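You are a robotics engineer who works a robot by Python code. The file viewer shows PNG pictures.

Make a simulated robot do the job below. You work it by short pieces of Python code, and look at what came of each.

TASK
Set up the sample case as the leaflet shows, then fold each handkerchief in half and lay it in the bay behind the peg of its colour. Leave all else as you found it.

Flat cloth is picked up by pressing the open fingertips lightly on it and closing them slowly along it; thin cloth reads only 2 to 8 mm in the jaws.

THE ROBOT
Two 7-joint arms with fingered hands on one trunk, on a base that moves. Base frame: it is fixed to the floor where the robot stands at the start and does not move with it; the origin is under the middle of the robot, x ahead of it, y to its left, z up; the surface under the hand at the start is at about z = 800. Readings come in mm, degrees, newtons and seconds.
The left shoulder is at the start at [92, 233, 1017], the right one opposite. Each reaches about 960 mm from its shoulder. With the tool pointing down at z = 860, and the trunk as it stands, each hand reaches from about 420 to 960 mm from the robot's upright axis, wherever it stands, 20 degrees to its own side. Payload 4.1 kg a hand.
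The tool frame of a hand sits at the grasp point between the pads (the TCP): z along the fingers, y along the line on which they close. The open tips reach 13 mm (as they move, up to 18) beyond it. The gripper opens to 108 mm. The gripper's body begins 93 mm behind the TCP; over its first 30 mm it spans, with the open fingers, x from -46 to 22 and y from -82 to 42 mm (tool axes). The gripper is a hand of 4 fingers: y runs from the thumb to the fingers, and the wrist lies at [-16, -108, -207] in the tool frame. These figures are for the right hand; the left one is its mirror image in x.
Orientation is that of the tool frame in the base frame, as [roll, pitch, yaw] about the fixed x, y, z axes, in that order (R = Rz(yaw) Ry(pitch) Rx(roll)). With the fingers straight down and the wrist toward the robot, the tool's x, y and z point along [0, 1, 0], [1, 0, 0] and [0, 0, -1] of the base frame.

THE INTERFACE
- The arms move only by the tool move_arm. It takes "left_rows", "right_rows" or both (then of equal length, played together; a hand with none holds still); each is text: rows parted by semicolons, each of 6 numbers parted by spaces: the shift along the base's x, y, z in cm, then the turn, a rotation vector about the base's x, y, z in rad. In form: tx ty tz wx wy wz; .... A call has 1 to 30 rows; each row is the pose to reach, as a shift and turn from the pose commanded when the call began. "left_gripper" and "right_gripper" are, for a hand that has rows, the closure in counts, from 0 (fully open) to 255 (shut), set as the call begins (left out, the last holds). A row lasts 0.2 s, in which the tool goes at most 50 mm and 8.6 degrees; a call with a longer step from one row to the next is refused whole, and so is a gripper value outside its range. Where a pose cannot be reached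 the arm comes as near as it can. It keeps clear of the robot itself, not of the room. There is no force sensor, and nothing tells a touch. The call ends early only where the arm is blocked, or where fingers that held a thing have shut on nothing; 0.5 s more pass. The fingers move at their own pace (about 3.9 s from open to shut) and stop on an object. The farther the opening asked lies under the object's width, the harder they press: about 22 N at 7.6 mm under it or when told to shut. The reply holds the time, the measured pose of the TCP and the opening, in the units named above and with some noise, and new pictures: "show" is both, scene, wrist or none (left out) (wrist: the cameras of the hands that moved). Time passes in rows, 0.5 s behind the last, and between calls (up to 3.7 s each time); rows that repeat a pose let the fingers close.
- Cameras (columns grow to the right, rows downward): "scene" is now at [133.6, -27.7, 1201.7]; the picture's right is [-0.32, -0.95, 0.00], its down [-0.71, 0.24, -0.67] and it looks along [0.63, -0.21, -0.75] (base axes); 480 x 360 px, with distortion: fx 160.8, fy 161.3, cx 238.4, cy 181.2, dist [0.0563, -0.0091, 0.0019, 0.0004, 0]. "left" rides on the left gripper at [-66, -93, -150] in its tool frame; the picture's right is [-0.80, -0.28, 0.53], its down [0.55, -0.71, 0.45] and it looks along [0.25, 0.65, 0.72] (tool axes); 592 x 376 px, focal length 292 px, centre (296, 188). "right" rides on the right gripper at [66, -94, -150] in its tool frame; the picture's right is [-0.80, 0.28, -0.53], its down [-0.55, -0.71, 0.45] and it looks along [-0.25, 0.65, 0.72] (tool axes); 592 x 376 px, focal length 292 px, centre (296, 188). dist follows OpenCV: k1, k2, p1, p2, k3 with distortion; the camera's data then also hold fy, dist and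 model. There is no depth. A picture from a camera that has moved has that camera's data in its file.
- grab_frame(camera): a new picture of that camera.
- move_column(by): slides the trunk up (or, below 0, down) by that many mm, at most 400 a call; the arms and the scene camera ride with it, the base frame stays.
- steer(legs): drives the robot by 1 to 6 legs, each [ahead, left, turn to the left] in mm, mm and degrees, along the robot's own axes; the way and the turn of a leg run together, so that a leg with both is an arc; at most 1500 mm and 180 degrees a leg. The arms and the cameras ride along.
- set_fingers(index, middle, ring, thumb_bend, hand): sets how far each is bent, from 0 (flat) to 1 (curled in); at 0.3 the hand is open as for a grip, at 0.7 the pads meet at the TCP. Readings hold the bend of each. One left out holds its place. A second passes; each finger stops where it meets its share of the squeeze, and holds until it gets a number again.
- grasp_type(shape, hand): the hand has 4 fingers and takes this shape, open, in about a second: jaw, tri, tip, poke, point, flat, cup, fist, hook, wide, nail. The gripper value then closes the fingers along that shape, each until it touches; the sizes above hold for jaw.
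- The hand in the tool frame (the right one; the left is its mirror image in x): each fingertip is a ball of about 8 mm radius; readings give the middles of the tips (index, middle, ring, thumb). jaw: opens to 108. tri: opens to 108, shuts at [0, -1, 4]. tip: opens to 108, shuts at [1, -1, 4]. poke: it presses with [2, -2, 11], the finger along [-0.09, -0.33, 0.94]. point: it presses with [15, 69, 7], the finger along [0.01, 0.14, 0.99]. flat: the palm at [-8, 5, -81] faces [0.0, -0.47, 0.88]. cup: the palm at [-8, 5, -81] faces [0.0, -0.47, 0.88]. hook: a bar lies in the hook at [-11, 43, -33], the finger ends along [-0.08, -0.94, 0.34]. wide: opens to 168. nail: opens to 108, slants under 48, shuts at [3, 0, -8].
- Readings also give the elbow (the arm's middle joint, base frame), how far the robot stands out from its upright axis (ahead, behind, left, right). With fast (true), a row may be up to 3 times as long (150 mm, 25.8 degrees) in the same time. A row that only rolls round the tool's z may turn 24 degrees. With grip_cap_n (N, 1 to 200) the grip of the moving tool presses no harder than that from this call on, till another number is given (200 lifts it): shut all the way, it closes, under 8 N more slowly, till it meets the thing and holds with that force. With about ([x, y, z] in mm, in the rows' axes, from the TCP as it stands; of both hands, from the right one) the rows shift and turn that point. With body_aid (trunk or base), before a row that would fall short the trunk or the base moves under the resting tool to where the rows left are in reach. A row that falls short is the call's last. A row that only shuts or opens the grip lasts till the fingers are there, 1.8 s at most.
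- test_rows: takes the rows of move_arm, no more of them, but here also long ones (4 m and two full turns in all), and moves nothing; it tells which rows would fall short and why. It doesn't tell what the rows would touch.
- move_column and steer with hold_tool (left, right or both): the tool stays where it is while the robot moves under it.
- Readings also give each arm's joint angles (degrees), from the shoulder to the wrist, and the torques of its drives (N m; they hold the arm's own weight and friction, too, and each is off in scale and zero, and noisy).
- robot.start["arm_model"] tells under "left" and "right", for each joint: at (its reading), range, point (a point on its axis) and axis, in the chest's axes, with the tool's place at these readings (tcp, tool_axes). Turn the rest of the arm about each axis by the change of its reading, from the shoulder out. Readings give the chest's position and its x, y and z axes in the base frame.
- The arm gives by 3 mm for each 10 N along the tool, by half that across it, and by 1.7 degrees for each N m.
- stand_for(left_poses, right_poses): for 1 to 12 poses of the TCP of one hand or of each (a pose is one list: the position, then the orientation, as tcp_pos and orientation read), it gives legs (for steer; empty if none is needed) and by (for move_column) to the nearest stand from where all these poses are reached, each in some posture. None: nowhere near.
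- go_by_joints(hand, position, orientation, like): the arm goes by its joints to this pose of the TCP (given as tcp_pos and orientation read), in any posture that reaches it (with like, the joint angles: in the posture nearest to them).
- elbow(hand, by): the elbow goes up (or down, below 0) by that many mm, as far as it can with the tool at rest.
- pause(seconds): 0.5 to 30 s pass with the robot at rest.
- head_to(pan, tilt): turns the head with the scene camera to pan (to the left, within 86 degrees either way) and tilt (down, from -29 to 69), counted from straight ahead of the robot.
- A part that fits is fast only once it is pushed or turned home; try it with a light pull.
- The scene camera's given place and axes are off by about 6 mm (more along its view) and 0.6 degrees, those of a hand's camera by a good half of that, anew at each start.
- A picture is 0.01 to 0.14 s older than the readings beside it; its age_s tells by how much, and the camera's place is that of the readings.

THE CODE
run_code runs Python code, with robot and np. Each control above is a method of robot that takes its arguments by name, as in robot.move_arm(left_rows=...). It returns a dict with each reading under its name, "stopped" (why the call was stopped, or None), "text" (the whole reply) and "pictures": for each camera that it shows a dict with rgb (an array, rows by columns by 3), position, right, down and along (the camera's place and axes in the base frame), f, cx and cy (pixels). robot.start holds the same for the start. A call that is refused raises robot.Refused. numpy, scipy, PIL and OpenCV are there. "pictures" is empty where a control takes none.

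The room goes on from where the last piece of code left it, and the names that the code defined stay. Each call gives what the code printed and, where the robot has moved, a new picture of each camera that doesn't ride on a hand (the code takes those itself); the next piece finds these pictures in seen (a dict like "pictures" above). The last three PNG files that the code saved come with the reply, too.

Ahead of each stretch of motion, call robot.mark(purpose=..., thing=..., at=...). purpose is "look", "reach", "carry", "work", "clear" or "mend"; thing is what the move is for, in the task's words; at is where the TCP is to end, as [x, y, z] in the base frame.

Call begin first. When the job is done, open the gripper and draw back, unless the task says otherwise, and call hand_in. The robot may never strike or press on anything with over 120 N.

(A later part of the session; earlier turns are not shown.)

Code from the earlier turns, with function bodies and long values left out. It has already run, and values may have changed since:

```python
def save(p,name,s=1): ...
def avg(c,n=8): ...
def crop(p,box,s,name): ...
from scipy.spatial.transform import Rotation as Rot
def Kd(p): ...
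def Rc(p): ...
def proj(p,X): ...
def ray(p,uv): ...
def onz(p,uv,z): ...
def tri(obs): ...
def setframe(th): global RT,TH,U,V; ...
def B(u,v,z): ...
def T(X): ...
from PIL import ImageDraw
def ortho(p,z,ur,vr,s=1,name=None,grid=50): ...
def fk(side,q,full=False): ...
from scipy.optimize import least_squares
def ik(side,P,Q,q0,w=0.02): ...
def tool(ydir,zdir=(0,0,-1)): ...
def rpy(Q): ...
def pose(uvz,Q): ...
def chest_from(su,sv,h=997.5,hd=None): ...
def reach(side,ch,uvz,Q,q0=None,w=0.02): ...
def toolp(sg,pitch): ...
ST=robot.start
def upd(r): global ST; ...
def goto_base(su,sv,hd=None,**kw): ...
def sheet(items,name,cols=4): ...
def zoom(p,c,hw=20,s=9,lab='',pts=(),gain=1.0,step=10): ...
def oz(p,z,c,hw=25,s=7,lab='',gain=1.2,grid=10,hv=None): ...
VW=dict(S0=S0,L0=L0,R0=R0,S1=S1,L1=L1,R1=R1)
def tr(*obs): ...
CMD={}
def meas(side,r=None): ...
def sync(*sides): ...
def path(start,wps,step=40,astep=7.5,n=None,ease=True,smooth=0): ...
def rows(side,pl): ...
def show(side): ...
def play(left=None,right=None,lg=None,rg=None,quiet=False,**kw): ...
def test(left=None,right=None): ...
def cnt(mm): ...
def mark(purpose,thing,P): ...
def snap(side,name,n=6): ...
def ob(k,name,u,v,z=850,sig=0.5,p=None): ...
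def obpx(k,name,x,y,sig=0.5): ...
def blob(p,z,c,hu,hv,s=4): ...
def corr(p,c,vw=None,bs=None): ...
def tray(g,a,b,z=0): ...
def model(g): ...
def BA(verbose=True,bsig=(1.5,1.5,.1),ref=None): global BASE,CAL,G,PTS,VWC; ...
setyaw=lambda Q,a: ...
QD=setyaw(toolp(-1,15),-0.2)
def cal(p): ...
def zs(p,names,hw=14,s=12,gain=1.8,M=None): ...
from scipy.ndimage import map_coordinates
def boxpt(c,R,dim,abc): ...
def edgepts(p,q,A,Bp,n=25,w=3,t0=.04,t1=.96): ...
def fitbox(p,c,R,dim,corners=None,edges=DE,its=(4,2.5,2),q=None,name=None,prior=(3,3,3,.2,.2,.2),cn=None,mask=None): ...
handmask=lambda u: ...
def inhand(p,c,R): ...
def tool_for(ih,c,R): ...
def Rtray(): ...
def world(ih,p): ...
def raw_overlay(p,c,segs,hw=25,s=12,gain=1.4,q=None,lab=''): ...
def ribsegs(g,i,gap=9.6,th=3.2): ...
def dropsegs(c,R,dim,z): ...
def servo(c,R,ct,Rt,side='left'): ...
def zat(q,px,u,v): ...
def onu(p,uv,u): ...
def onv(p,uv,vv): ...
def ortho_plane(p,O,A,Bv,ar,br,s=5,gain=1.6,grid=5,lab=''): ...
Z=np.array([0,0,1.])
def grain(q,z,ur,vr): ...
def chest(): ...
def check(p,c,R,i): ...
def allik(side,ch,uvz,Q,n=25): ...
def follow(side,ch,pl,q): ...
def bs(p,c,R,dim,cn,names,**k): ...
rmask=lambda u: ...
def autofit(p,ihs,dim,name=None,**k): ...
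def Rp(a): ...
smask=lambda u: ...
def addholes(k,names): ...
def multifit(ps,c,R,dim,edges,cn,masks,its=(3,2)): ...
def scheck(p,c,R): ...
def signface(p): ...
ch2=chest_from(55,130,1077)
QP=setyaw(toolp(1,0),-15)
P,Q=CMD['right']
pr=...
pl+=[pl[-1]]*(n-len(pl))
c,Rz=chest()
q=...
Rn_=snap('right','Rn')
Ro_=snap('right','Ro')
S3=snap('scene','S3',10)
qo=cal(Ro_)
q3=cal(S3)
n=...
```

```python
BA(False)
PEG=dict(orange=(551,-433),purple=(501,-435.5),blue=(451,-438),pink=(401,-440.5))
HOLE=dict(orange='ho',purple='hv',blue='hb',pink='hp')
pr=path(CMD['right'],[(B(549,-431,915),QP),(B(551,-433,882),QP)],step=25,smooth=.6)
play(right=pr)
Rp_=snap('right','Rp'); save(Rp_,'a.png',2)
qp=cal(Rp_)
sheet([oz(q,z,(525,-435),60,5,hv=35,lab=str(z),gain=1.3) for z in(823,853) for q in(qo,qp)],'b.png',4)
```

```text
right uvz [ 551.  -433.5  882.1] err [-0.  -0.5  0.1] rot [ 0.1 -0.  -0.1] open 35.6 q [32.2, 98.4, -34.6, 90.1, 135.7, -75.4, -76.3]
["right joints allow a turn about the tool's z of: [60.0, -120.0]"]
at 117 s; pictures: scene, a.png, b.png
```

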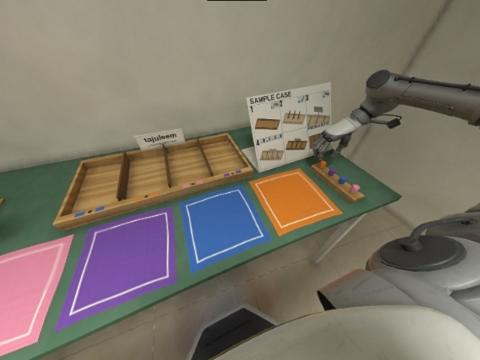

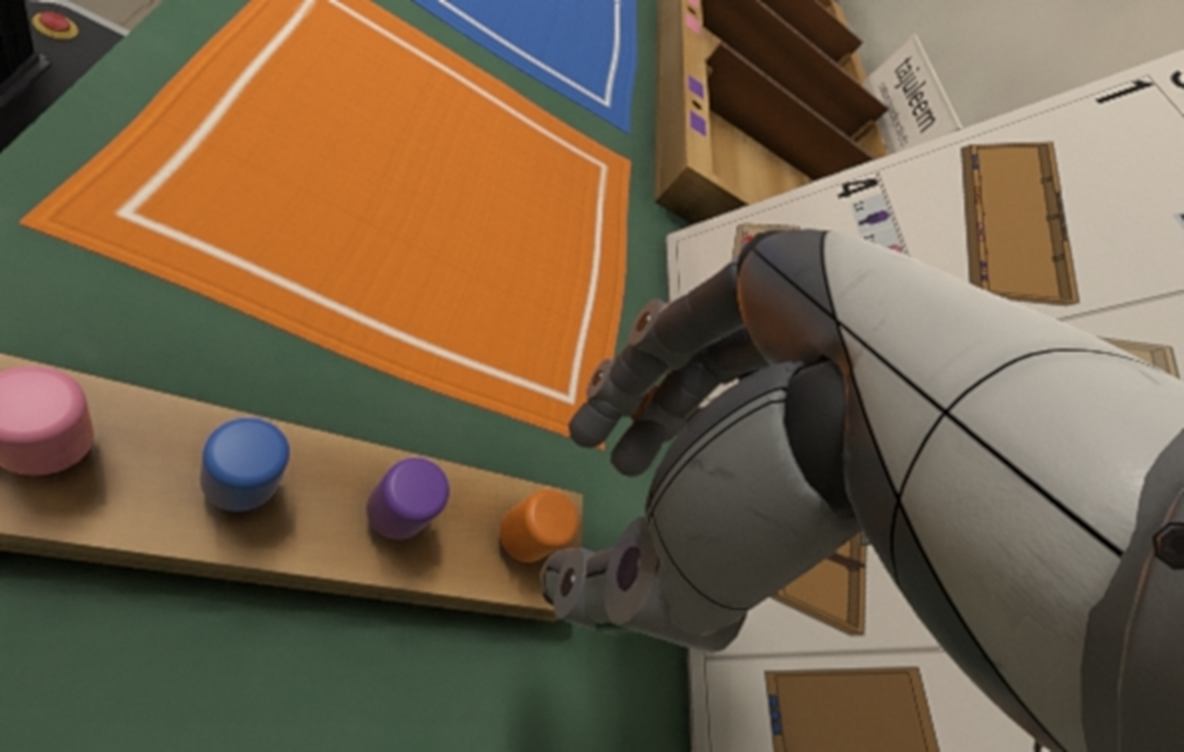

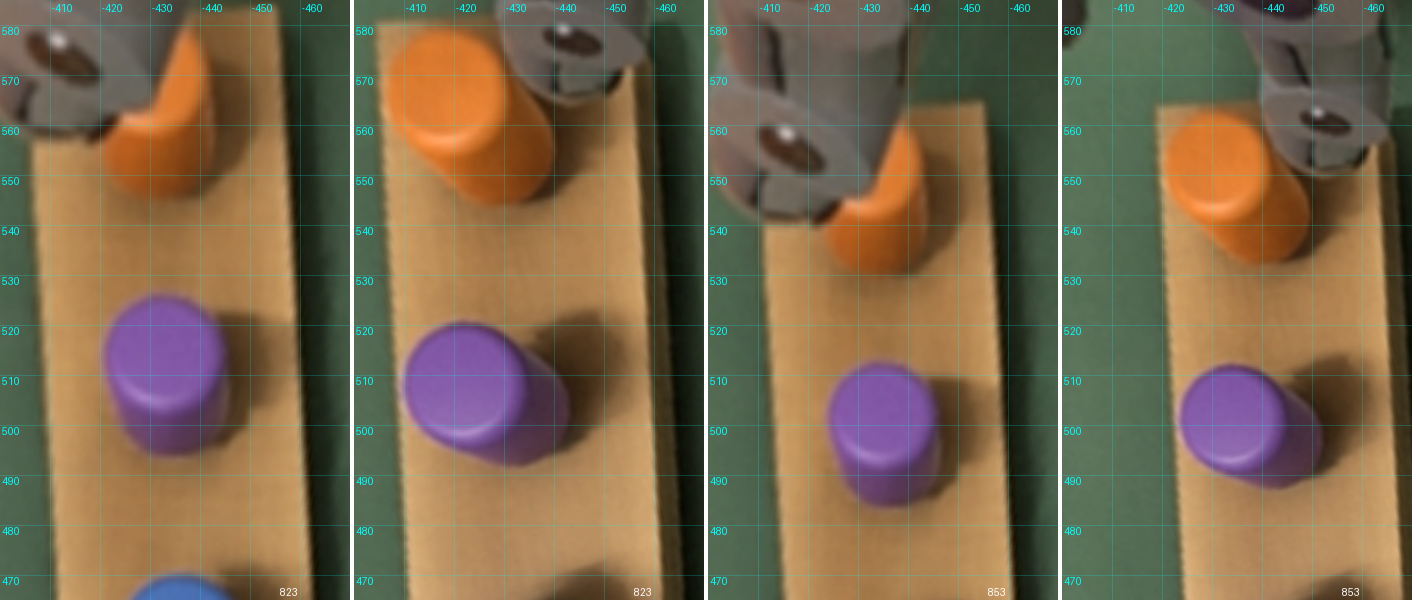

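```python
play(right=path(CMD['right'],[(B(551.7,-431,868),QP),(B(551.7,-431,846.5),QP)],step=16))
Rq_=snap('right','Rq')
play(right=[CMD['right']]*2,rg=255,grip_cap_n=14); print(ST['right_fingertips'])
mark('carry','orange peg',B(648,261,858))
P,Q=CMD['right']
play(right=[(P+[0,0,z],Q) for z in(5,14,26,40)]); print(ST['right_fingertips'])
Rr_=snap('right','Rr')
sheet([zoom(Rq_,(285,245),55,6,gain=1.3),zoom(Rr_,(285,245),55,6,gain=1.3)],'a.png',2); save(Rr_,'b.png',2)
```

```text
right uvz [ 551.6 -431.3  846.3] err [-0.1 -0.3 -0.2] rot [ 0.   0.1 -0.1] open 35.6 q [29.9, 96.3, -35.5, 90.4, 134.1, -72.4, -77.8]
["right joints allow a turn about the tool's z of: [50.0, -120.0]"]
right uvz [ 551.7 -431.6  846.6] err [ 0.  -0.6  0.1] rot [ 0.  -0.  -0.1] open 15.2 q [29.9, 96.3, -35.5, 90.4, 134.0, -72.4, -77.7]
["right joints allow a turn about the tool's z of: [50.0, -120.0]"]
[[8.2, 16.3, 3.8], [-10.1, 14.9, 3.5], [-28.7, 10.4, 0.4], [0.3, -14.8, 3.1]]
right uvz [ 551.1 -431.5  886.9] err [-0.6 -0.5  0.4] rot [-0.   0.  -0.2] open 14.3 q [31.8, 98.5, -33.5, 90.5, 135.5, -75.8, -75.6]
["right joints allow a turn about the tool's z of: [60.0, -120.0]"]
[[8.1, 16.0, 5.6], [-10.0, 14.1, 4.2], [-28.7, 10.4, 0.4], [0.0, -14.3, 3.5]]
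at 122 s; pictures: scene, a.png, b.png
```

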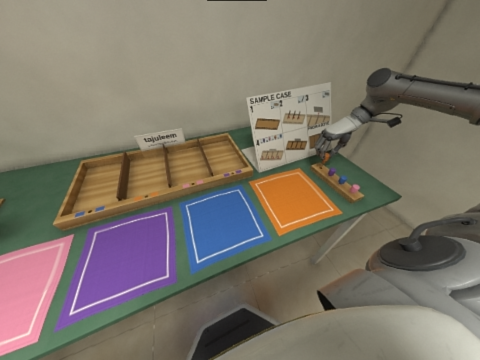

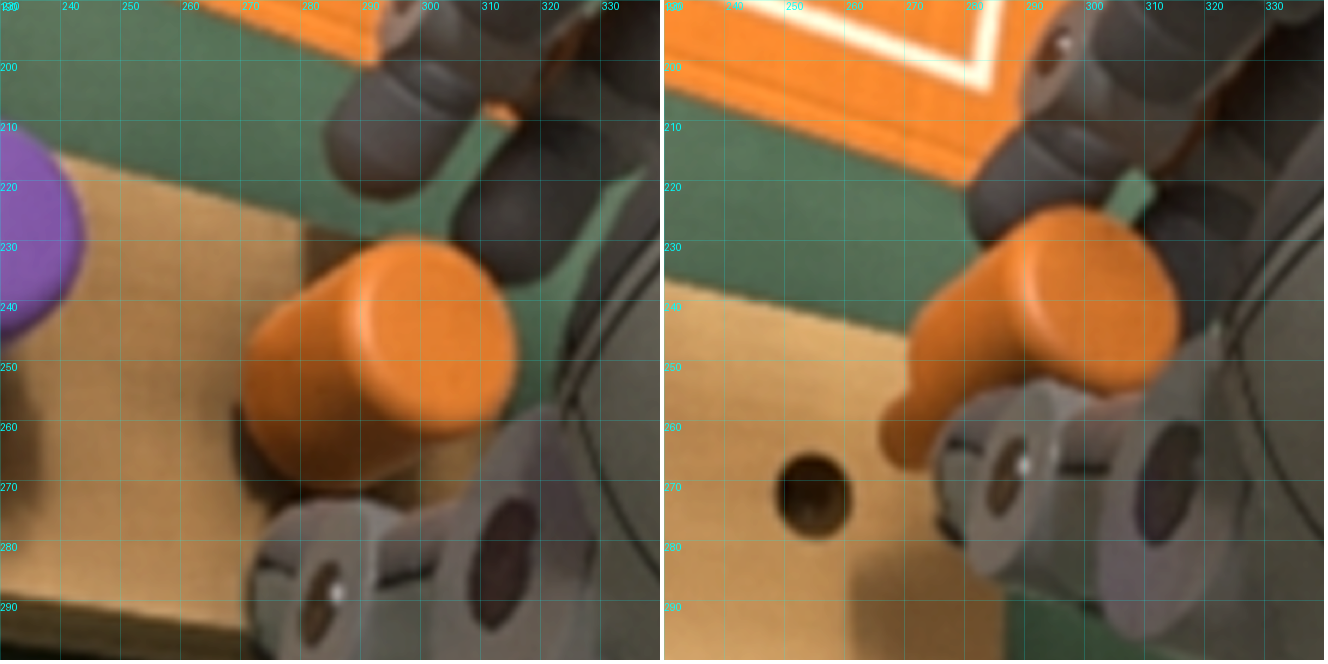

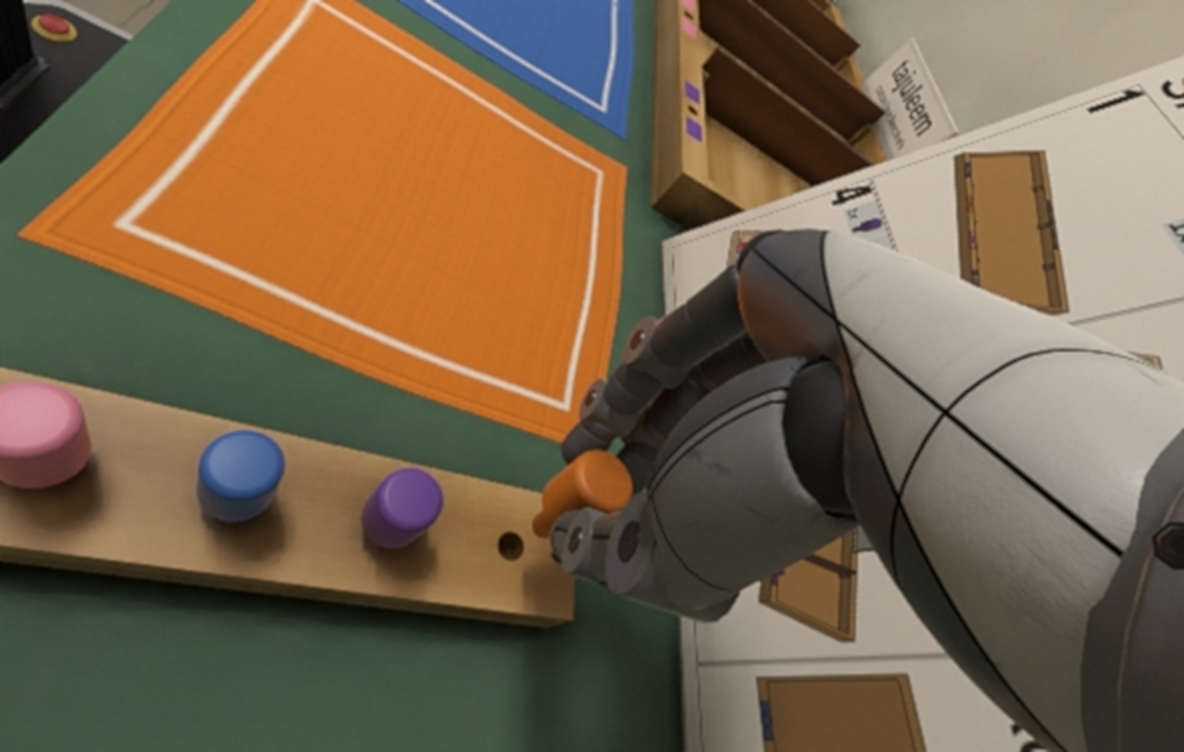

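```python
from scipy.spatial import ConvexHull
from matplotlib.path import Path as MPath
```

```text
Traceback (most recent call last):
  File "code70", line 3, in <module>
    from matplotlib.path import Path as MPath
ModuleNotFoundError: No module named 'matplotlib'
at 122 s; pictures: none, as the robot has not moved
```

```python
from scipy.spatial import ConvexHull
ANG=np.linspace(0,2*np.pi,48,endpoint=False)
def rings(top,ax,prof):
    a=np.cross(ax,[1,0,0]);a/=np.linalg.norm(a);b=np.cross(ax,a)
    return np.concatenate([top-ax*d+r*(np.cos(ANG)[:,None]*a+np.sin(ANG)[:,None]*b) for d,r in prof])
def pegparts(top,ax,D):
    r,hh,rs,ls=D
    return rings(top,ax,[(0,r-1.5),(.45,r-.45),(1.5,r),(hh-1.5,r),(hh-.45,r-.45),(hh,r-1.5)]),rings(top,ax,[(hh,rs),(hh+ls-1.2,rs),(hh+ls,rs-1.2)])
def hullpoly(q,X):
    u=proj(q,X); return u[ConvexHull(u).vertices]
def sdist(poly,pts):
    e=np.roll(poly,-1,0)-poly; n=np.stack([e[:,1],-e[:,0]],1); n/=np.linalg.norm(n,axis=1)[:,None]
    return ((pts[:,None,:]-poly[None])*n[None]).sum(-1).max(1)
def contour(poly,step=1.5):
    P2=np.r_[poly,poly[:1]]; s=np.r_[0,np.cumsum(np.linalg.norm(np.diff(P2,axis=0),axis=1))]; t=np.arange(0,s[-1],step)
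    f=lambda t:np.stack([np.interp(t%s[-1],s,P2[:,j]) for j in(0,1)],1)
    d=f(t+1)-f(t-1); d/=np.linalg.norm(d,axis=1)[:,None]; return f(t),np.stack([d[:,1],-d[:,0]],1)
def edges_n(p,pts,ns,w):
    im=p['rgb'].astype(float); out=[]
    for u,nn in zip(pts,ns):
        s=np.arange(-w-.5,w+.51,.25); X=u+s[:,None]*nn
        pr=np.stack([map_coordinates(im[...,c],[X[:,1],X[:,0]],order=1) for c in range(3)],-1)
        g=np.linalg.norm(pr[4:]-pr[:-4],axis=-1); ss=s[2:-2]; i=np.argmax(g)
        if i in(0,len(g)-1) or g[i]<5: continue
        m=np.abs(ss-ss[i])<=1.26; ww=np.clip(g[m]-.6*g[i],0,None); out.append(u+nn*(ww@ss[m])/ww.sum())
    return np.array(out).reshape(-1,2)
thumbm=lambda u:(u[:,0]>273.5)&(u[:,1]>251+np.clip(285-u[:,0],0,20)*.45)
def fitpeg(p,top,ax,D,free=(),shaft=True,mask=thumbm,prior=(2,2,1,.15,.15),its=(5,3,2),q=None,verbose=True):
    q=q or cal(p); D=np.array(D,float); free=list(free); x=np.zeros(5+len(free)); mid=top-ax*12
    def ap(x):
        a=ax+np.array([x[3],x[4],0]); a/=np.linalg.norm(a); d=D.copy(); d[free]+=x[5:]; return mid+x[:3]+a*12,a,d
    for w in its:
        h,s_=[hullpoly(q,X) for X in pegparts(*ap(x))]
        ph,nh=contour(h); ps,ns=contour(s_,1.)
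        k=np.ones(len(ph),bool) if mask is None else ~mask(ph)
        if shaft: k&=sdist(s_,ph)>2
        Eh=edges_n(p,ph[k],nh[k],w); Es=np.zeros((0,2))
        if shaft:
            k=sdist(h,ps)>1.5
            if mask is not None: k&=~mask(ps)
            Es=edges_n(p,ps[k],ns[k],w)
        def f(x):
            h,s_=[hullpoly(q,X) for X in pegparts(*ap(x))]
            return np.r_[sdist(h,Eh),sdist(s_,Es),x[:5]/np.array(prior),x[5:]/10]
        s=least_squares(f,x,loss='cauchy',f_scale=.4,diff_step=None,x_scale=[1,1,1,.03,.03]+[1]*len(free)); x=s.x
    top,ax,D=ap(x); n=len(Eh)+len(Es)
    if verbose: print('peg n',len(Eh),len(Es),'inl',(abs(s.fun[:n])<.5).sum(),'top',T(top),'tilt',np.degrees(T(ax)[:2]),'tip',T(top-ax*(D[1]+D[3])),'D',D)
    c0=proj(q,top-ax*20); I=zoom(p,c0,36,9,gain=1.3); d=ImageDraw.Draw(I); o=np.round(c0)-36
    for poly in [hullpoly(q,X) for X in pegparts(top,ax,D)][:2 if shaft else 1]: d.line([tuple((v-o)*9) for v in np.r_[poly,poly[:1]]],fill=(255,255,255))
    for e,r in zip(np.r_[Eh,Es],s.fun): v=(e-o)*9; d.ellipse([v[0]-2,v[1]-2,v[0]+2,v[1]+2],fill=(0,255,0) if abs(r)<.5 else (255,0,0))
    return top,ax,D,I
qr_=cal(Rr_); hb=blob(qr_,823,(551.7,-431),9,9); print('block hole',hb)
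t0,a0,D0,I0=fitpeg(Rq_,B(551.7,-431,854),Z,(10.8,24,4.8,22),free=(0,1),shaft=False,mask=None,prior=(1,1,1,.01,.01))
t1,a1,D1,I1=fitpeg(Rr_,t0+[0,0,40]+B(-.5,2,0),Z,(D0[0],D0[1],4.8,22),free=(2,3),prior=(2,2,.3,.15,.15))
sheet([I0,I1,oz(qr_,823,(551.7,-431),15,20)],'a.png',3)
```

```text
block hole [ 551.9 -431.4]
peg n 82 0 inl 72 top [ 552.3 -431.1  854.1] tilt [-0.1  0.1] tip [ 552.3 -431.2  807.8] D [11.3 24.3  4.8 22. ]
peg n 53 20 inl 71 top [ 551.6 -427.   894.1] tilt [-1.3  4. ] tip [ 552.7 -430.3  848.1] D [11.3 24.3  4.5 21.8]
at 122 s; pictures: a.png
```

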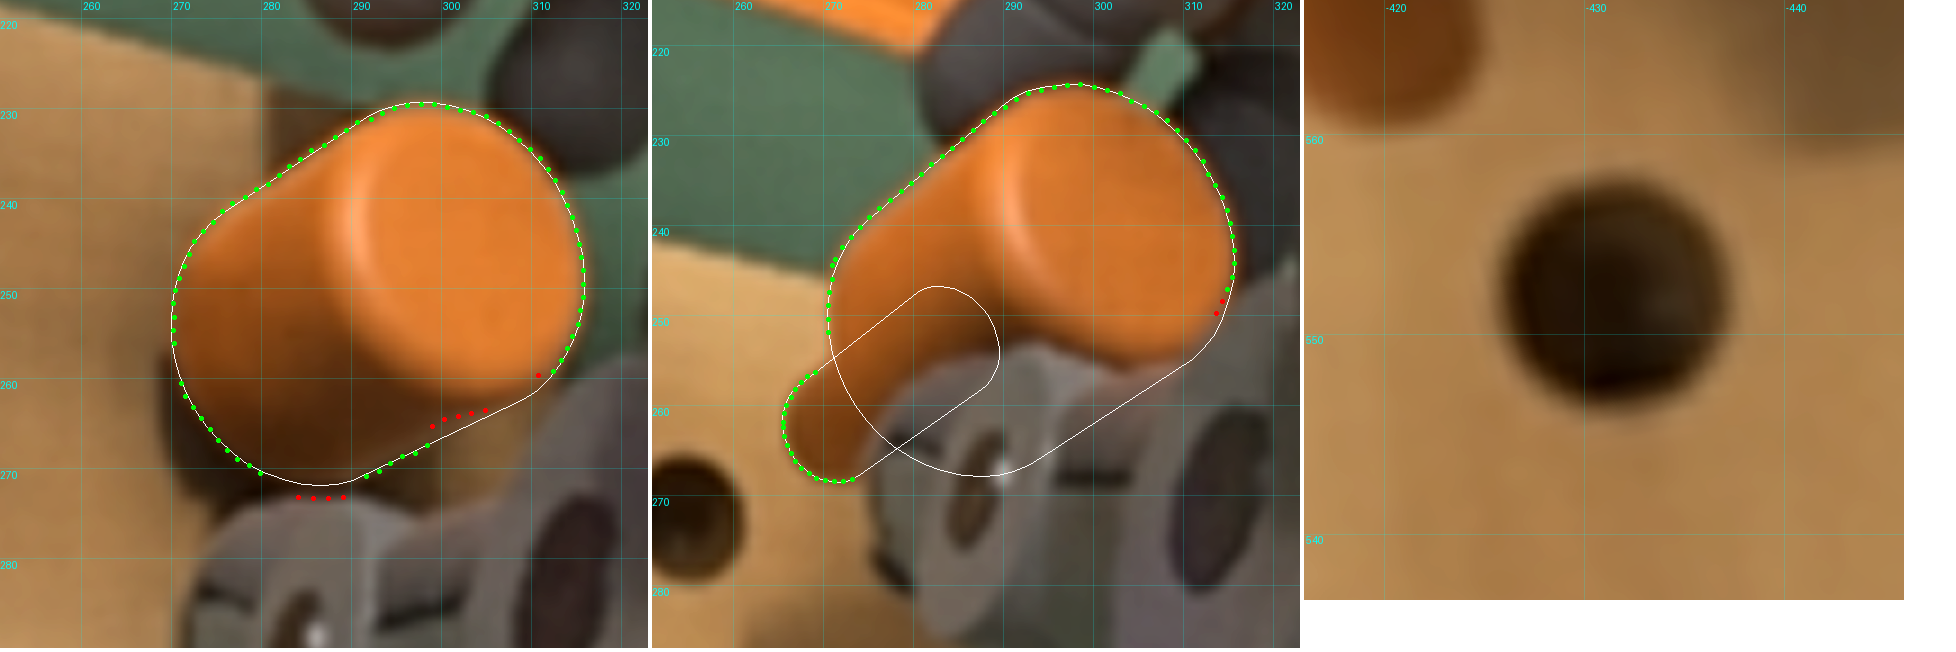

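```python
PD=np.array([11.25,24.2,4.5,21.9]); PL=PD[1]+PD[3]
def peg_ih(p,top,ax): P,Q=p['tool']; return Q.T@(top-P),Q.T@ax
def peg_w(ih,p): P,Q=p['tool']; return P+Q@ih[0],Q@ih[1]
def upright(ax): v=np.cross(ax,Z); s=np.linalg.norm(v); return Rot.from_rotvec(v/max(s,1e-9)*np.arcsin(s)).as_matrix()
def peg_tool(ih,Q0,tip):
    Q=upright(Q0@ih[1])@Q0; return tip+Z*PL-Q@ih[0],Q
def peg_servo(top,ax,tip):
    P,Q=CMD['right']; dR=upright(ax); return tip+Z*PL+dR@(P-top),dR@Q
def peg_carry(col,ih,h=5):
    hole=PTS[HOLE[col]]; tgt=peg_tool(ih,QP,hole+[0,0,h]); P,Q=CMD['right']; v=T(hole)[1]
    pr=path(CMD['right'],[(B(T(P)[0]+5,T(P)[1]+30,935),Q),(B(600,v-110,950),tgt[1]),(tgt[0]+B(-3,-8,30),tgt[1]),tgt],step=42,smooth=.7)
    play(right=pr)
def peg_look(col,ih,name,q=None):
    p=snap('right',name); q=cal(p)
    top,ax,_,I=fitpeg(p,*peg_w(ih,p),PD,prior=(2,2,.3,.15,.15))
    c=T(PTS[HOLE[col]])[:2]
    sheet([I,oz(q,G['zr'],c,16,20,hv=22,grid=2,gain=1.3)],'a.png',2)
    return p,top,ax
PIH=peg_ih(Rr_,t1,a1)
peg_carry('orange',PIH)
p,top,ax=peg_look('orange',PIH,'Rs'); print(T(PTS['ho']),ST['right_fingertips'])
Lu=snap('left','Lu'); save(Lu,'b.png',2)
```

```text
right uvz [646.7 257.  886.1] err [ 0.1 -0.8 -0.2] rot [-0.1 -0.1  0. ] open 14.6 q [74.2, 29.7, -61.2, 104.6, 74.8, -60.3, 13.1]
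["right joints allow a turn about the tool's z of: [160.0, -170.0]"]
peg n 52 28 inl 66 top [648.3 261.3 893.5] tilt [4.9 4.9] tip [644.4 257.3 847.7] D [11.2 24.2  4.5 21.9]
[647.3 261.7 842.7] [[7.5, 15.7, 4.3], [-10.0, 14.1, 4.2], [-28.7, 10.4, 0.4], [0.0, -15.6, 3.6]]
at 127 s; pictures: scene, a.png, b.png
```

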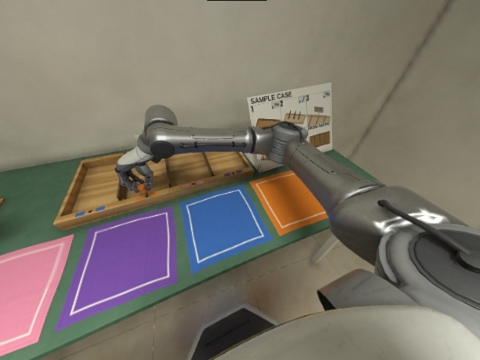

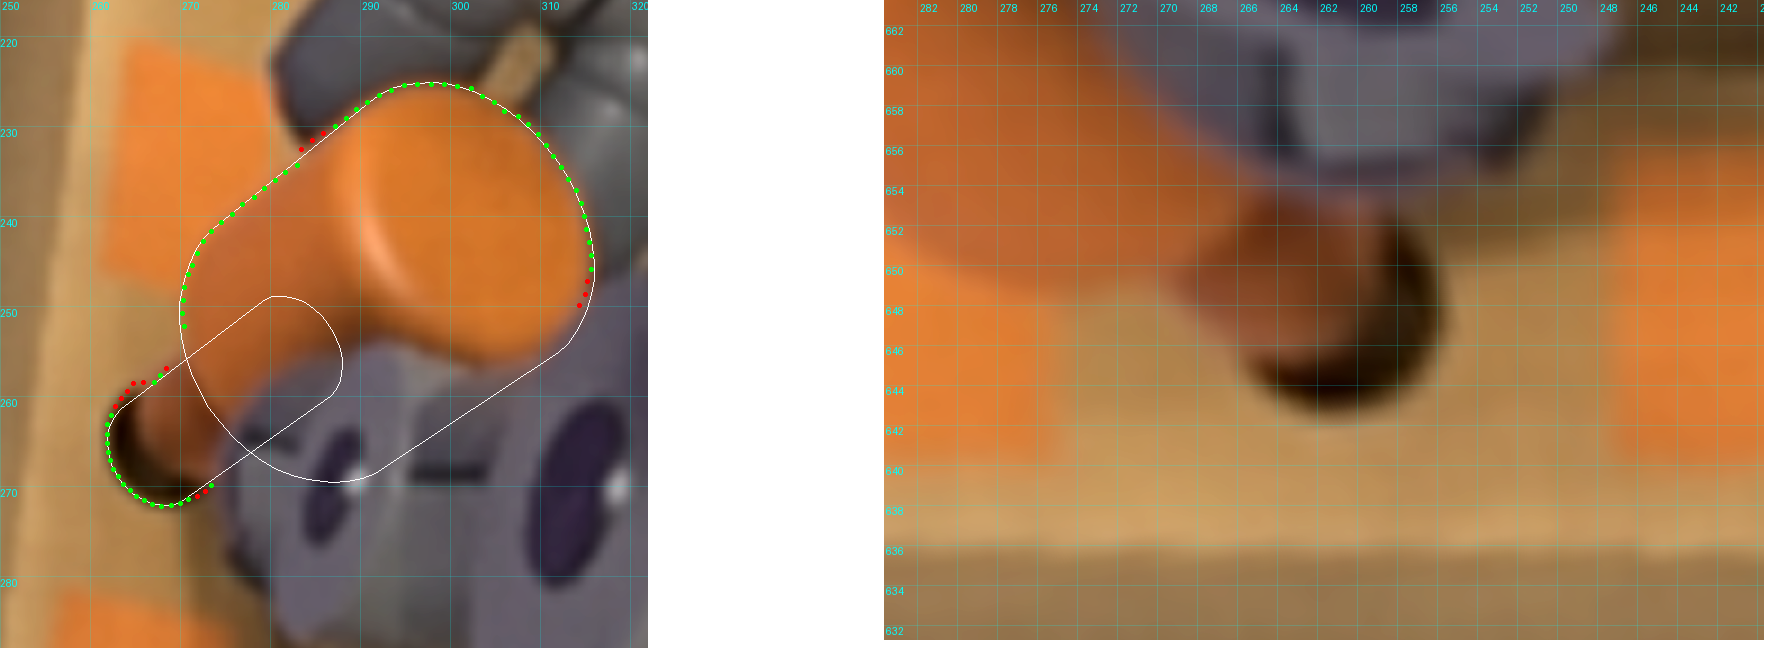

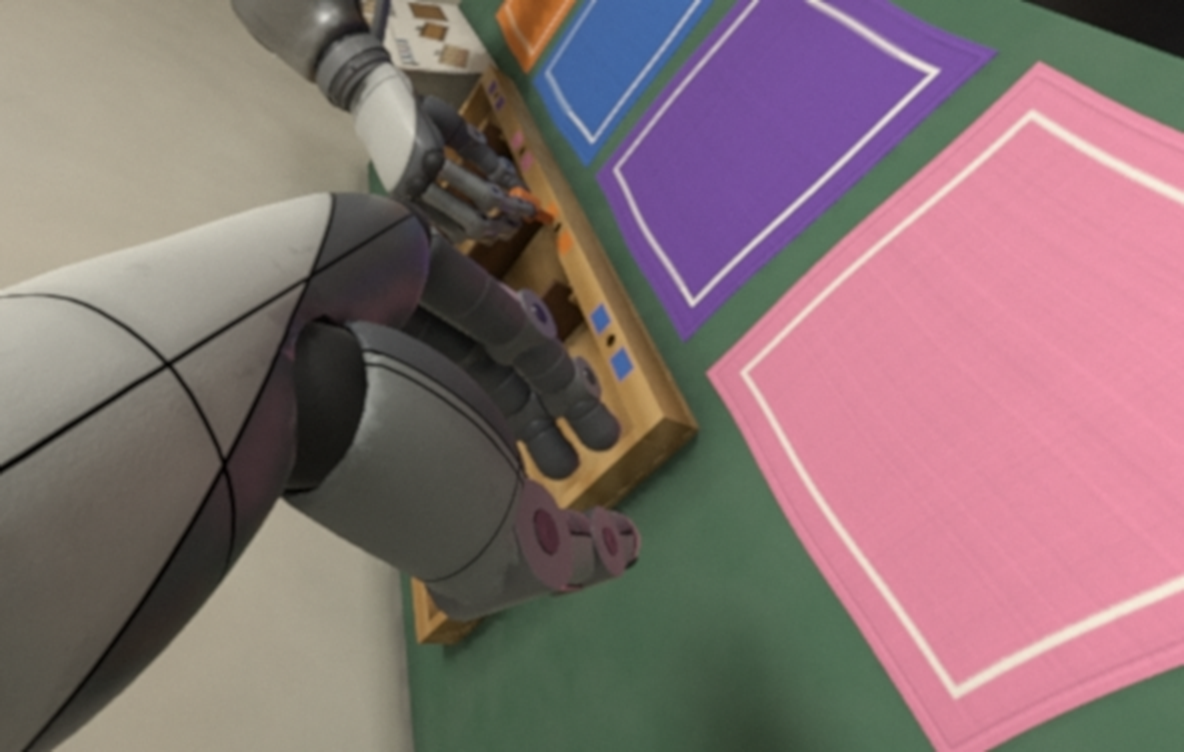

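```python
tp,axp=peg_w(PIH,p)
top,ax,_,I=fitpeg(p,tp+B(0,-.7,0),axp,PD,prior=(2,2,.3,.15,.15),its=(1.5,1.5))
ql=cal(Lu); J=zoom(Lu,proj(ql,top-ax*30),18,18,gain=1.3); d=ImageDraw.Draw(J); o=np.round(proj(ql,top-ax*30))-18
for poly in [hullpoly(ql,X) for X in pegparts(top,ax,PD)]+[proj(ql,rings(PTS['ho'],Z,[(0,5.2)]))]: d.line([tuple((v-o)*18) for v in np.r_[poly,poly[:1]]],fill=(255,255,255))
sheet([I,J],'a.png',2)
```

```text
peg n 52 19 inl 71 top [647.3 260.4 893.6] tilt [ 0.3 -0.3] tip [647.  260.6 847.5] D [11.2 24.2  4.5 21.9]
at 127 s; pictures: a.png
```

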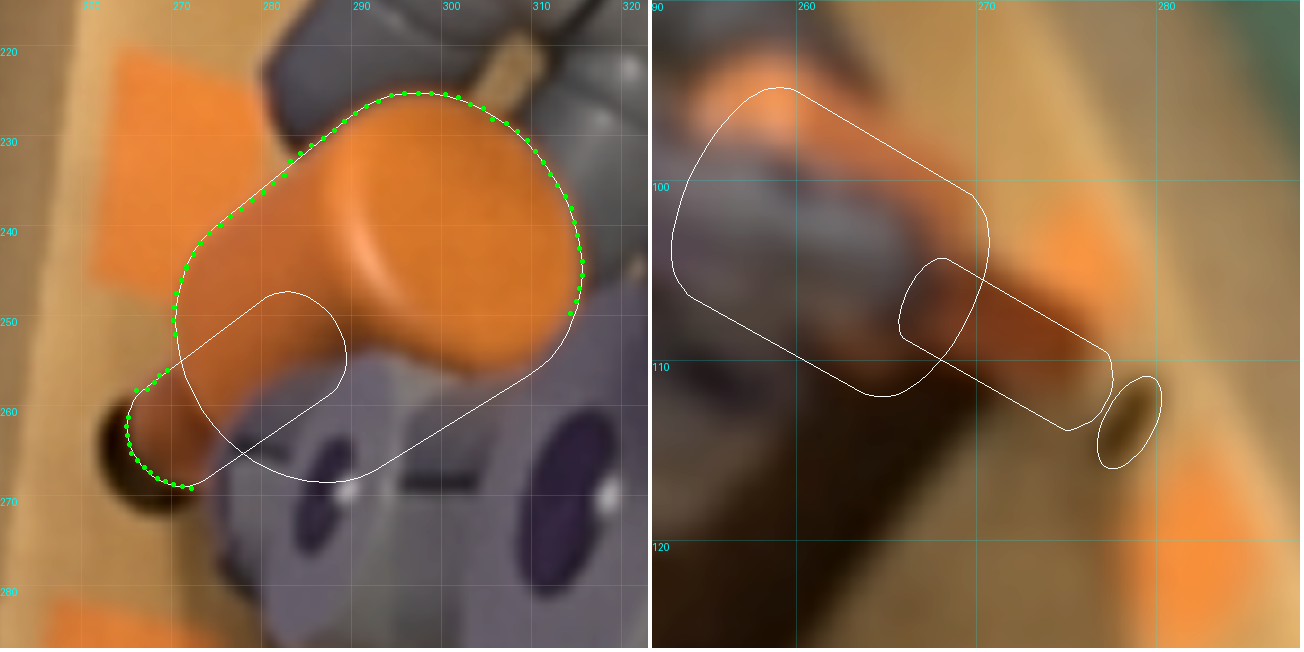

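```python
PIH=peg_ih(p,top,ax)
P,Q=CMD['right']; P=P+B(1.0,0.8,0)
mark('work','orange peg',P+[0,0,-28])
play(right=[(P+[0,0,-z],Q) for z in(2,5,9,14)]); print(ST['right_joint torques'])
if meas('right')[0][2]-CMD['right'][0][2]<1.2:
    play(right=[(P+[0,0,-z],Q) for z in(19,24,28)]); print(ST['right_joint torques'])
def peg_side(top,ax,name):
    Lv=snap('left',name); ql=cal(Lv); J=zoom(Lv,proj(ql,top-ax*20),18,18,gain=1.3); d=ImageDraw.Draw(J); o=np.round(proj(ql,top-ax*20))-18
    poly=hullpoly(ql,pegparts(top,ax,PD)[0]); d.line([tuple((v-o)*18) for v in np.r_[poly,poly[:1]]],fill=(255,255,255)); return J
p=snap('right','Rt'); print('expected top',T(peg_w(PIH,p)[0]))
top,ax,_,I=fitpeg(p,*peg_w(PIH,p),PD,shaft=False,prior=(1,1,1,.05,.05),its=(2,1.5))
sheet([I,peg_side(top,ax,'Lv')],'a.png',2)
```

```text
right uvz [647.6 257.9 872.1] err [-0.  -0.7 -0.2] rot [ 0.  -0.1  0. ] open 14.6 q [73.2, 29.3, -62.2, 104.2, 73.7, -59.3, 12.7]
["right joints allow a turn about the tool's z of: [160.0, -170.0]"]
[23.88, 6.5, 9.92, 0.07, -0.75, 0.31, 0.08]
right uvz [647.9 257.9 859.7] err [ 0.3 -0.7  1.4] rot [-0.  -0.2  0. ] open 14.3 q [72.2, 29.1, -63.0, 104.0, 72.5, -58.4, 12.4]
["right joints allow a turn about the tool's z of: [160.0, -170.0]"]
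[22.6, 6.11, 8.7, 0.72, -0.56, 0.05, 0.08]
expected top [648.5 261.3 867.2]
peg n 55 0 inl 53 top [648.3 261.4 867.3] tilt [-0.2 -0.5] tip [648.4 261.8 821.2] D [11.2 24.2  4.5 21.9]
at 129 s; pictures: scene, a.png
```

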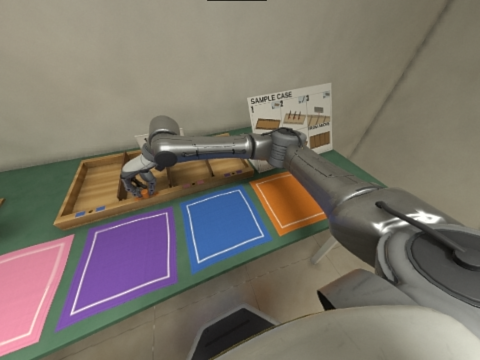

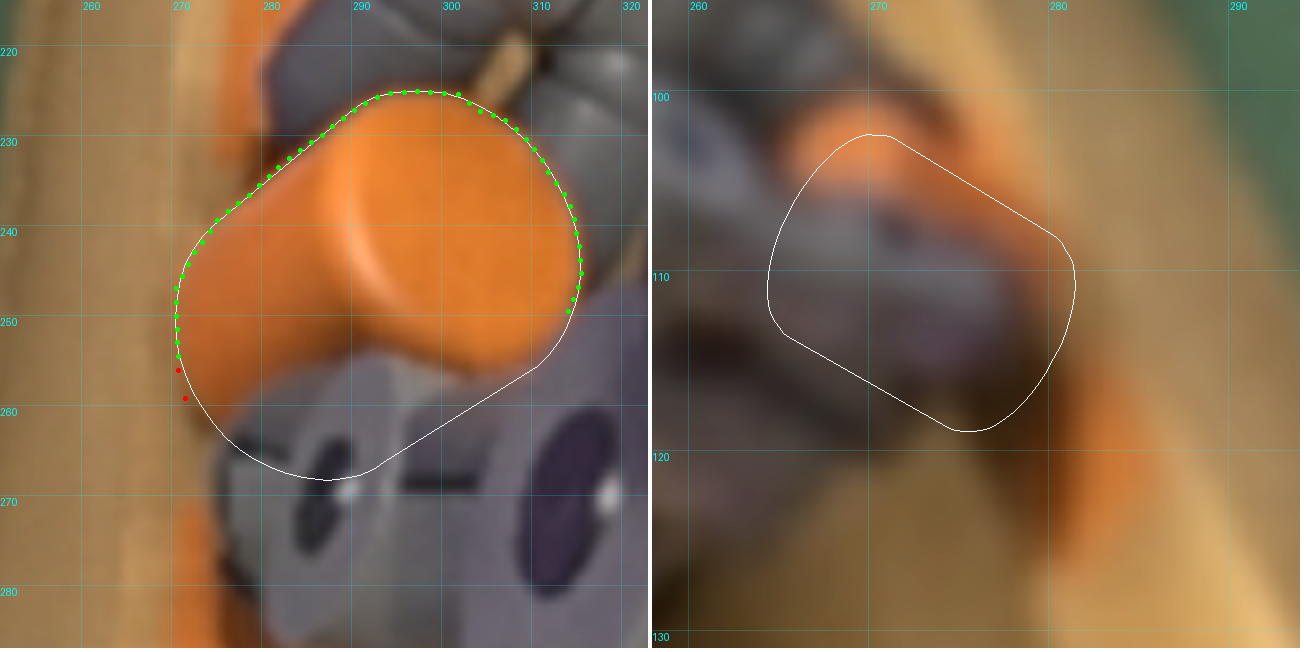

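```python
play(right=[(P+[0,0,-z],Q) for z in(29,32,35)],rg=255,grip_cap_n=22); print(ST['right_joint torques'],ST['right_fingertips'])
p=snap('right','Ru'); print('expected top',T(peg_w(PIH,p)[0]))
top,ax,_,I=fitpeg(p,*peg_w(PIH,p),PD,shaft=False,prior=(1,1,1,.05,.05),its=(3,1.5)); J=peg_side(top,ax,'Lw')
zc=meas('right')[0][2]-P[2]
play(right=[(P+[0,0,zc-2],Q),(P+[0,0,zc+2],Q)]); print(ST['right_joint torques'],ST['right_fingertips'])
p=snap('right','Rv'); print('expected top',T(peg_w(PIH,p)[0]))
top2,ax2,_,I2=fitpeg(p,*peg_w(PIH,p),PD,shaft=False,prior=(1,1,1,.05,.05),its=(3,1.5))
sheet([I,J,I2,peg_side(top,ax,'Lx')],'a.png',2)
```

```text
right uvz [648.1 257.6 854.8] err [ 0.5 -1.   3.5] rot [ 0.1 -0.2  0. ] open 15.5 q [71.7, 28.9, -63.2, 103.8, 72.0, -58.0, 12.2]
["right joints allow a turn about the tool's z of: [160.0, -170.0]"]
[20.46, 4.8, 6.1, 0.33, 0.02, -0.33, 0.01] [[10.0, 15.7, 3.8], [-10.2, 14.2, 3.0], [-28.7, 10.4, 0.4], [0.1, -14.6, 2.3]]
expected top [648.7 260.9 862.3]
peg n 58 0 inl 58 top [648.8 262.3 862.5] tilt [-0.5 -0.1] tip [649.2 262.4 816.4] D [11.2 24.2  4.5 21.9]
right uvz [648.  258.2 856.6] err [ 0.4 -0.4 -0.2] rot [-0.1 -0.1  0. ] open 15.2 q [72.0, 28.9, -63.2, 103.8, 72.3, -58.3, 12.3]
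["right joints allow a turn about the tool's z of: [160.0, -170.0]"]
[24.69, 5.18, 9.98, 0.67, -0.84, 0.75, 0.1] [[9.0, 16.0, 4.0], [-10.2, 14.2, 3.0], [-28.7, 10.4, 0.4], [0.1, -14.6, 2.3]]
expected top [648.6 261.5 864.1]
peg n 53 0 inl 51 top [648.8 262.2 864.5] tilt [ 0.1 -0.5] tip [648.7 262.6 818.4] D [11.2 24.2  4.5 21.9]
at 132 s; pictures: scene, a.png
```

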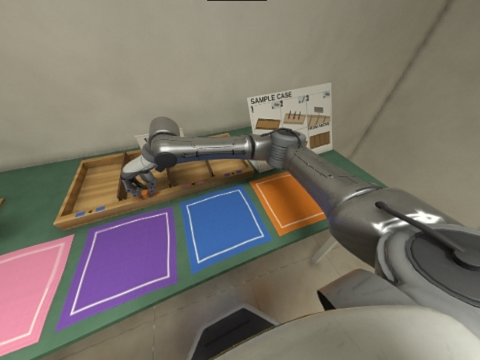

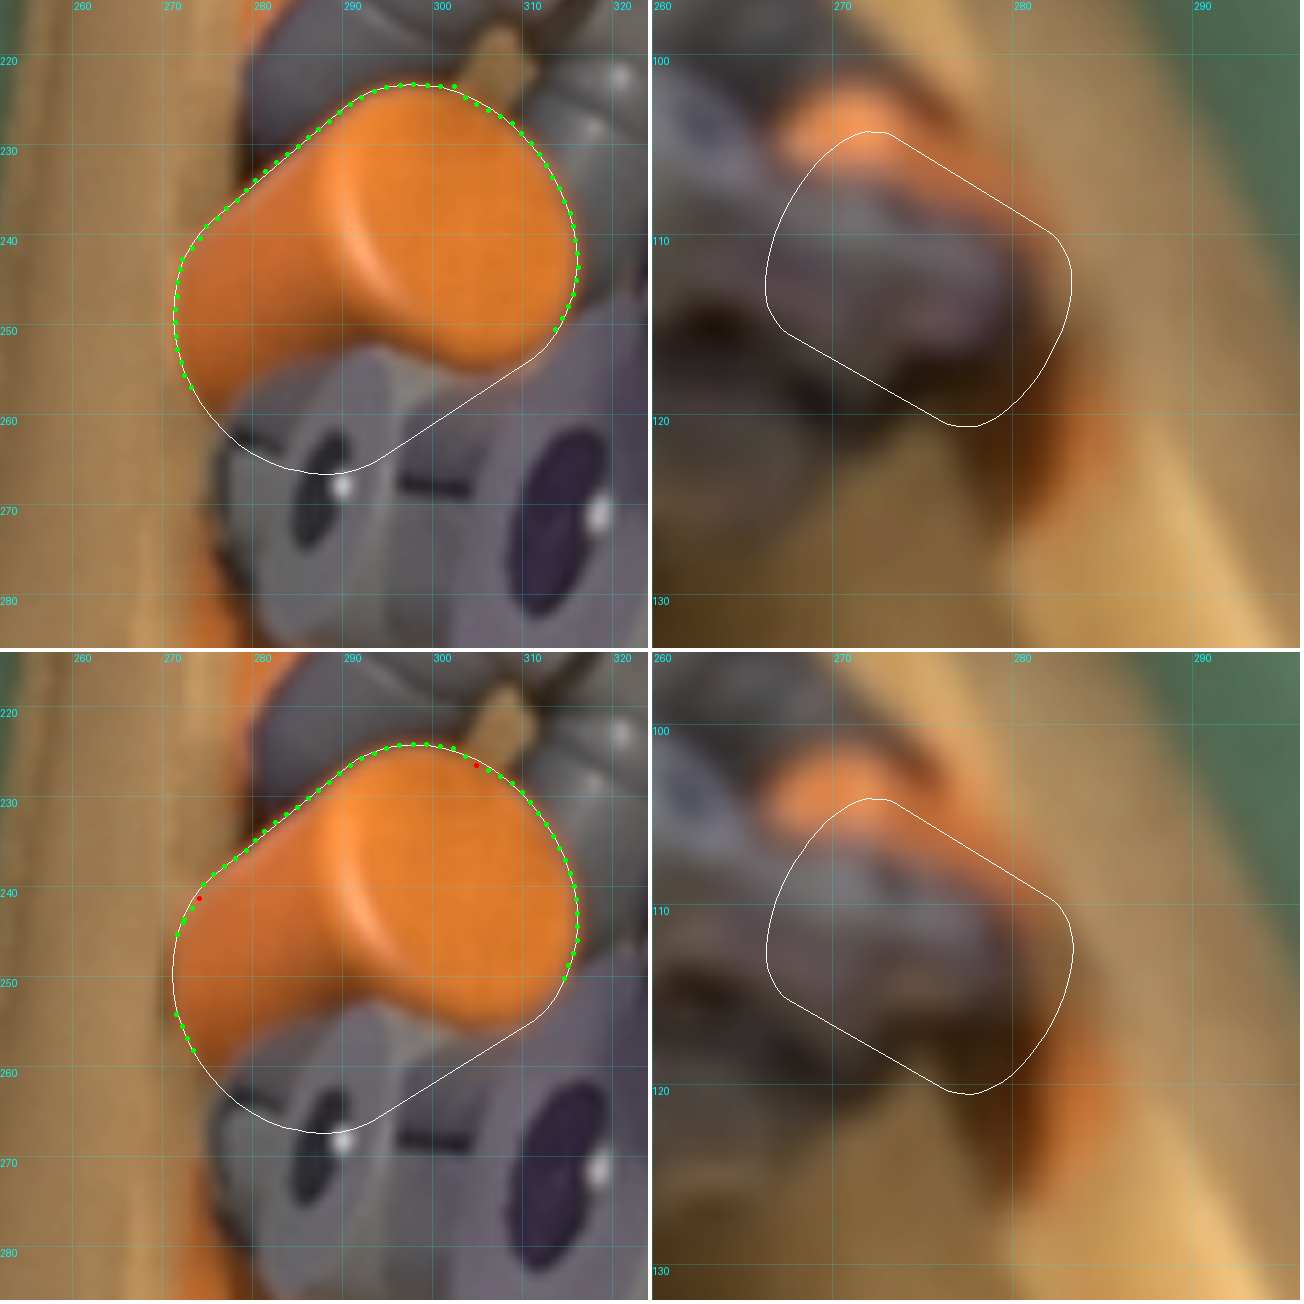

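```python
play(right=[(P+[0,0,zc+3.5],Q),(P+[0,0,zc+5],Q)]); print(ST['right_joint torques'],ST['right_fingertips'])
p=snap('right','Rw'); print('expected top',T(peg_w(PIH,p)[0]))
top2,ax2,_,I2=fitpeg(p,*peg_w(PIH,p),PD,shaft=False,prior=(1,1,1,.05,.05),its=(3,1.5))
snap('left','Ly')
sheet([zoom(VW[k],(275,110),16,12,k,gain=1.4,step=5) for k in('Lv','Lw','Lx','Ly')]+[zoom(VW[k],(285,250),32,6,k,gain=1.4) for k in('Rt','Ru','Rv','Rw')],'a.png',4)
```

```text
right uvz [647.6 258.  859.9] err [ 0.  -0.6  0.1] rot [-0.1 -0.1  0. ] open 14.9 q [72.3, 29.0, -63.0, 104.0, 72.5, -58.5, 12.5]
["right joints allow a turn about the tool's z of: [160.0, -170.0]"]
[24.78, 5.36, 9.97, 1.35, -0.53, 0.76, 0.13] [[9.0, 16.0, 4.0], [-10.1, 14.1, 3.4], [-28.7, 10.4, 0.4], [0.1, -14.6, 2.3]]
expected top [648.2 261.4 867.4]
peg n 58 0 inl 55 top [648.6 262.2 867.6] tilt [-0.3 -0.4] tip [648.9 262.5 821.5] D [11.2 24.2  4.5 21.9]
at 133 s; pictures: scene, a.png
```

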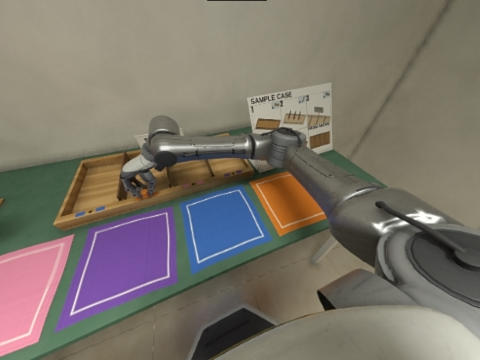

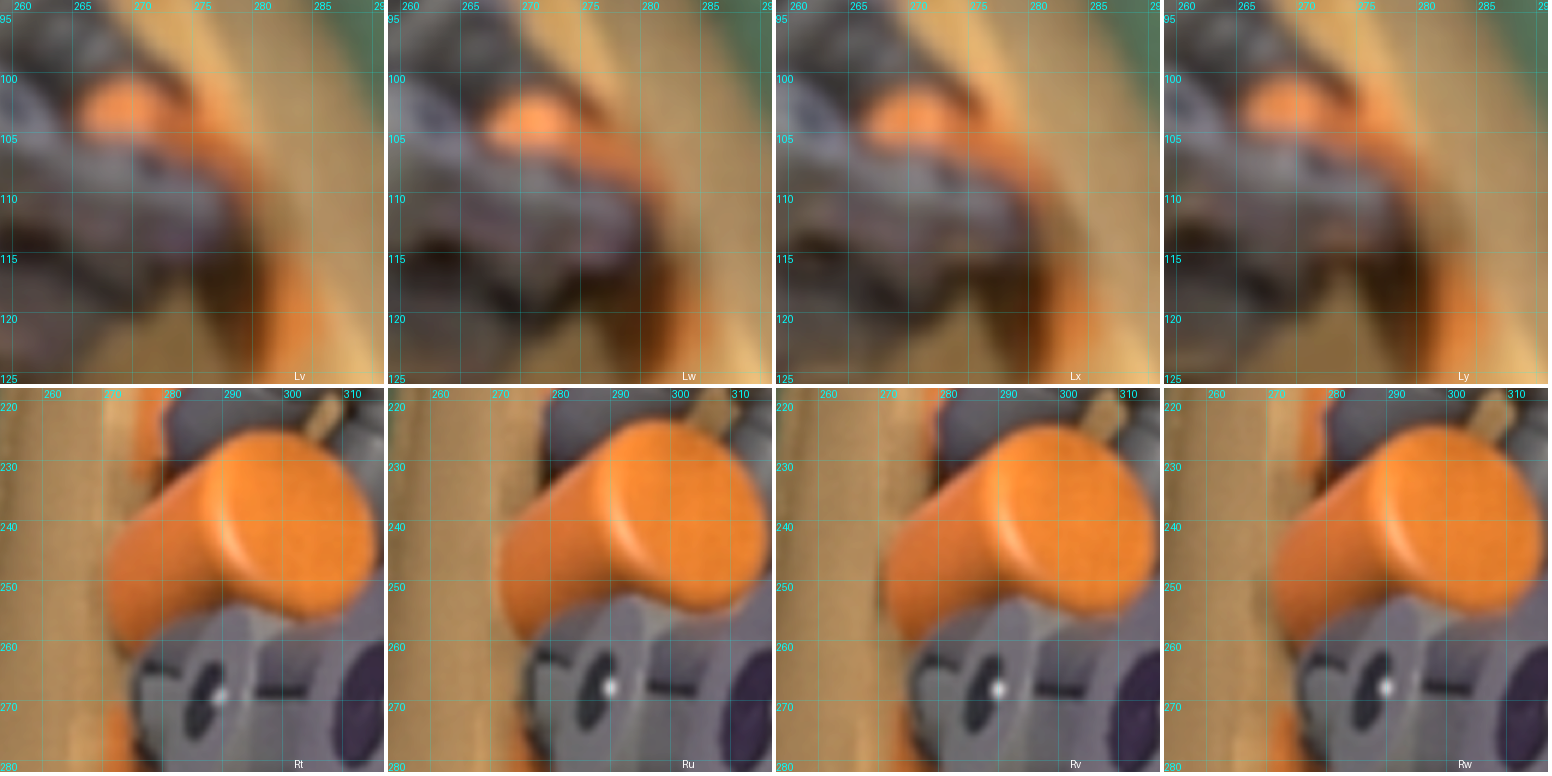

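```python
for k in('Rs','Rt','Ru','Rv'):
    P_,Q_=VW[k]['tool']; print(k,(T(VW[k]['tips']@Q_.T+P_)-[0,0,8]).round(1).tolist())
print(G['zr'])
sheet([oz(cal(VW[k]),G['zr'],(648,261),20,10,k,grid=5,hv=28,gain=1.4) for k in('Rt','Ru','Rv','Rw')],'a.png',2)
```

```text
Rs [[643.5, 274.4, 875.1], [660.0, 268.4, 874.4], [677.1, 259.7, 877.2], [642.6, 242.3, 873.6]]
Rt [[644.6, 275.3, 848.7], [659.9, 269.2, 848.5], [678.3, 260.6, 850.9], [643.8, 243.1, 847.1]]
Ru [[642.5, 275.6, 844.4], [661.6, 268.9, 844.4], [678.5, 260.3, 846.0], [644.2, 243.7, 843.6]]
Rv [[643.4, 276.2, 845.9], [661.5, 269.5, 846.1], [678.4, 260.9, 847.7], [644.1, 244.3, 845.4]]
842.6635369087583
at 133 s; pictures: a.png
```

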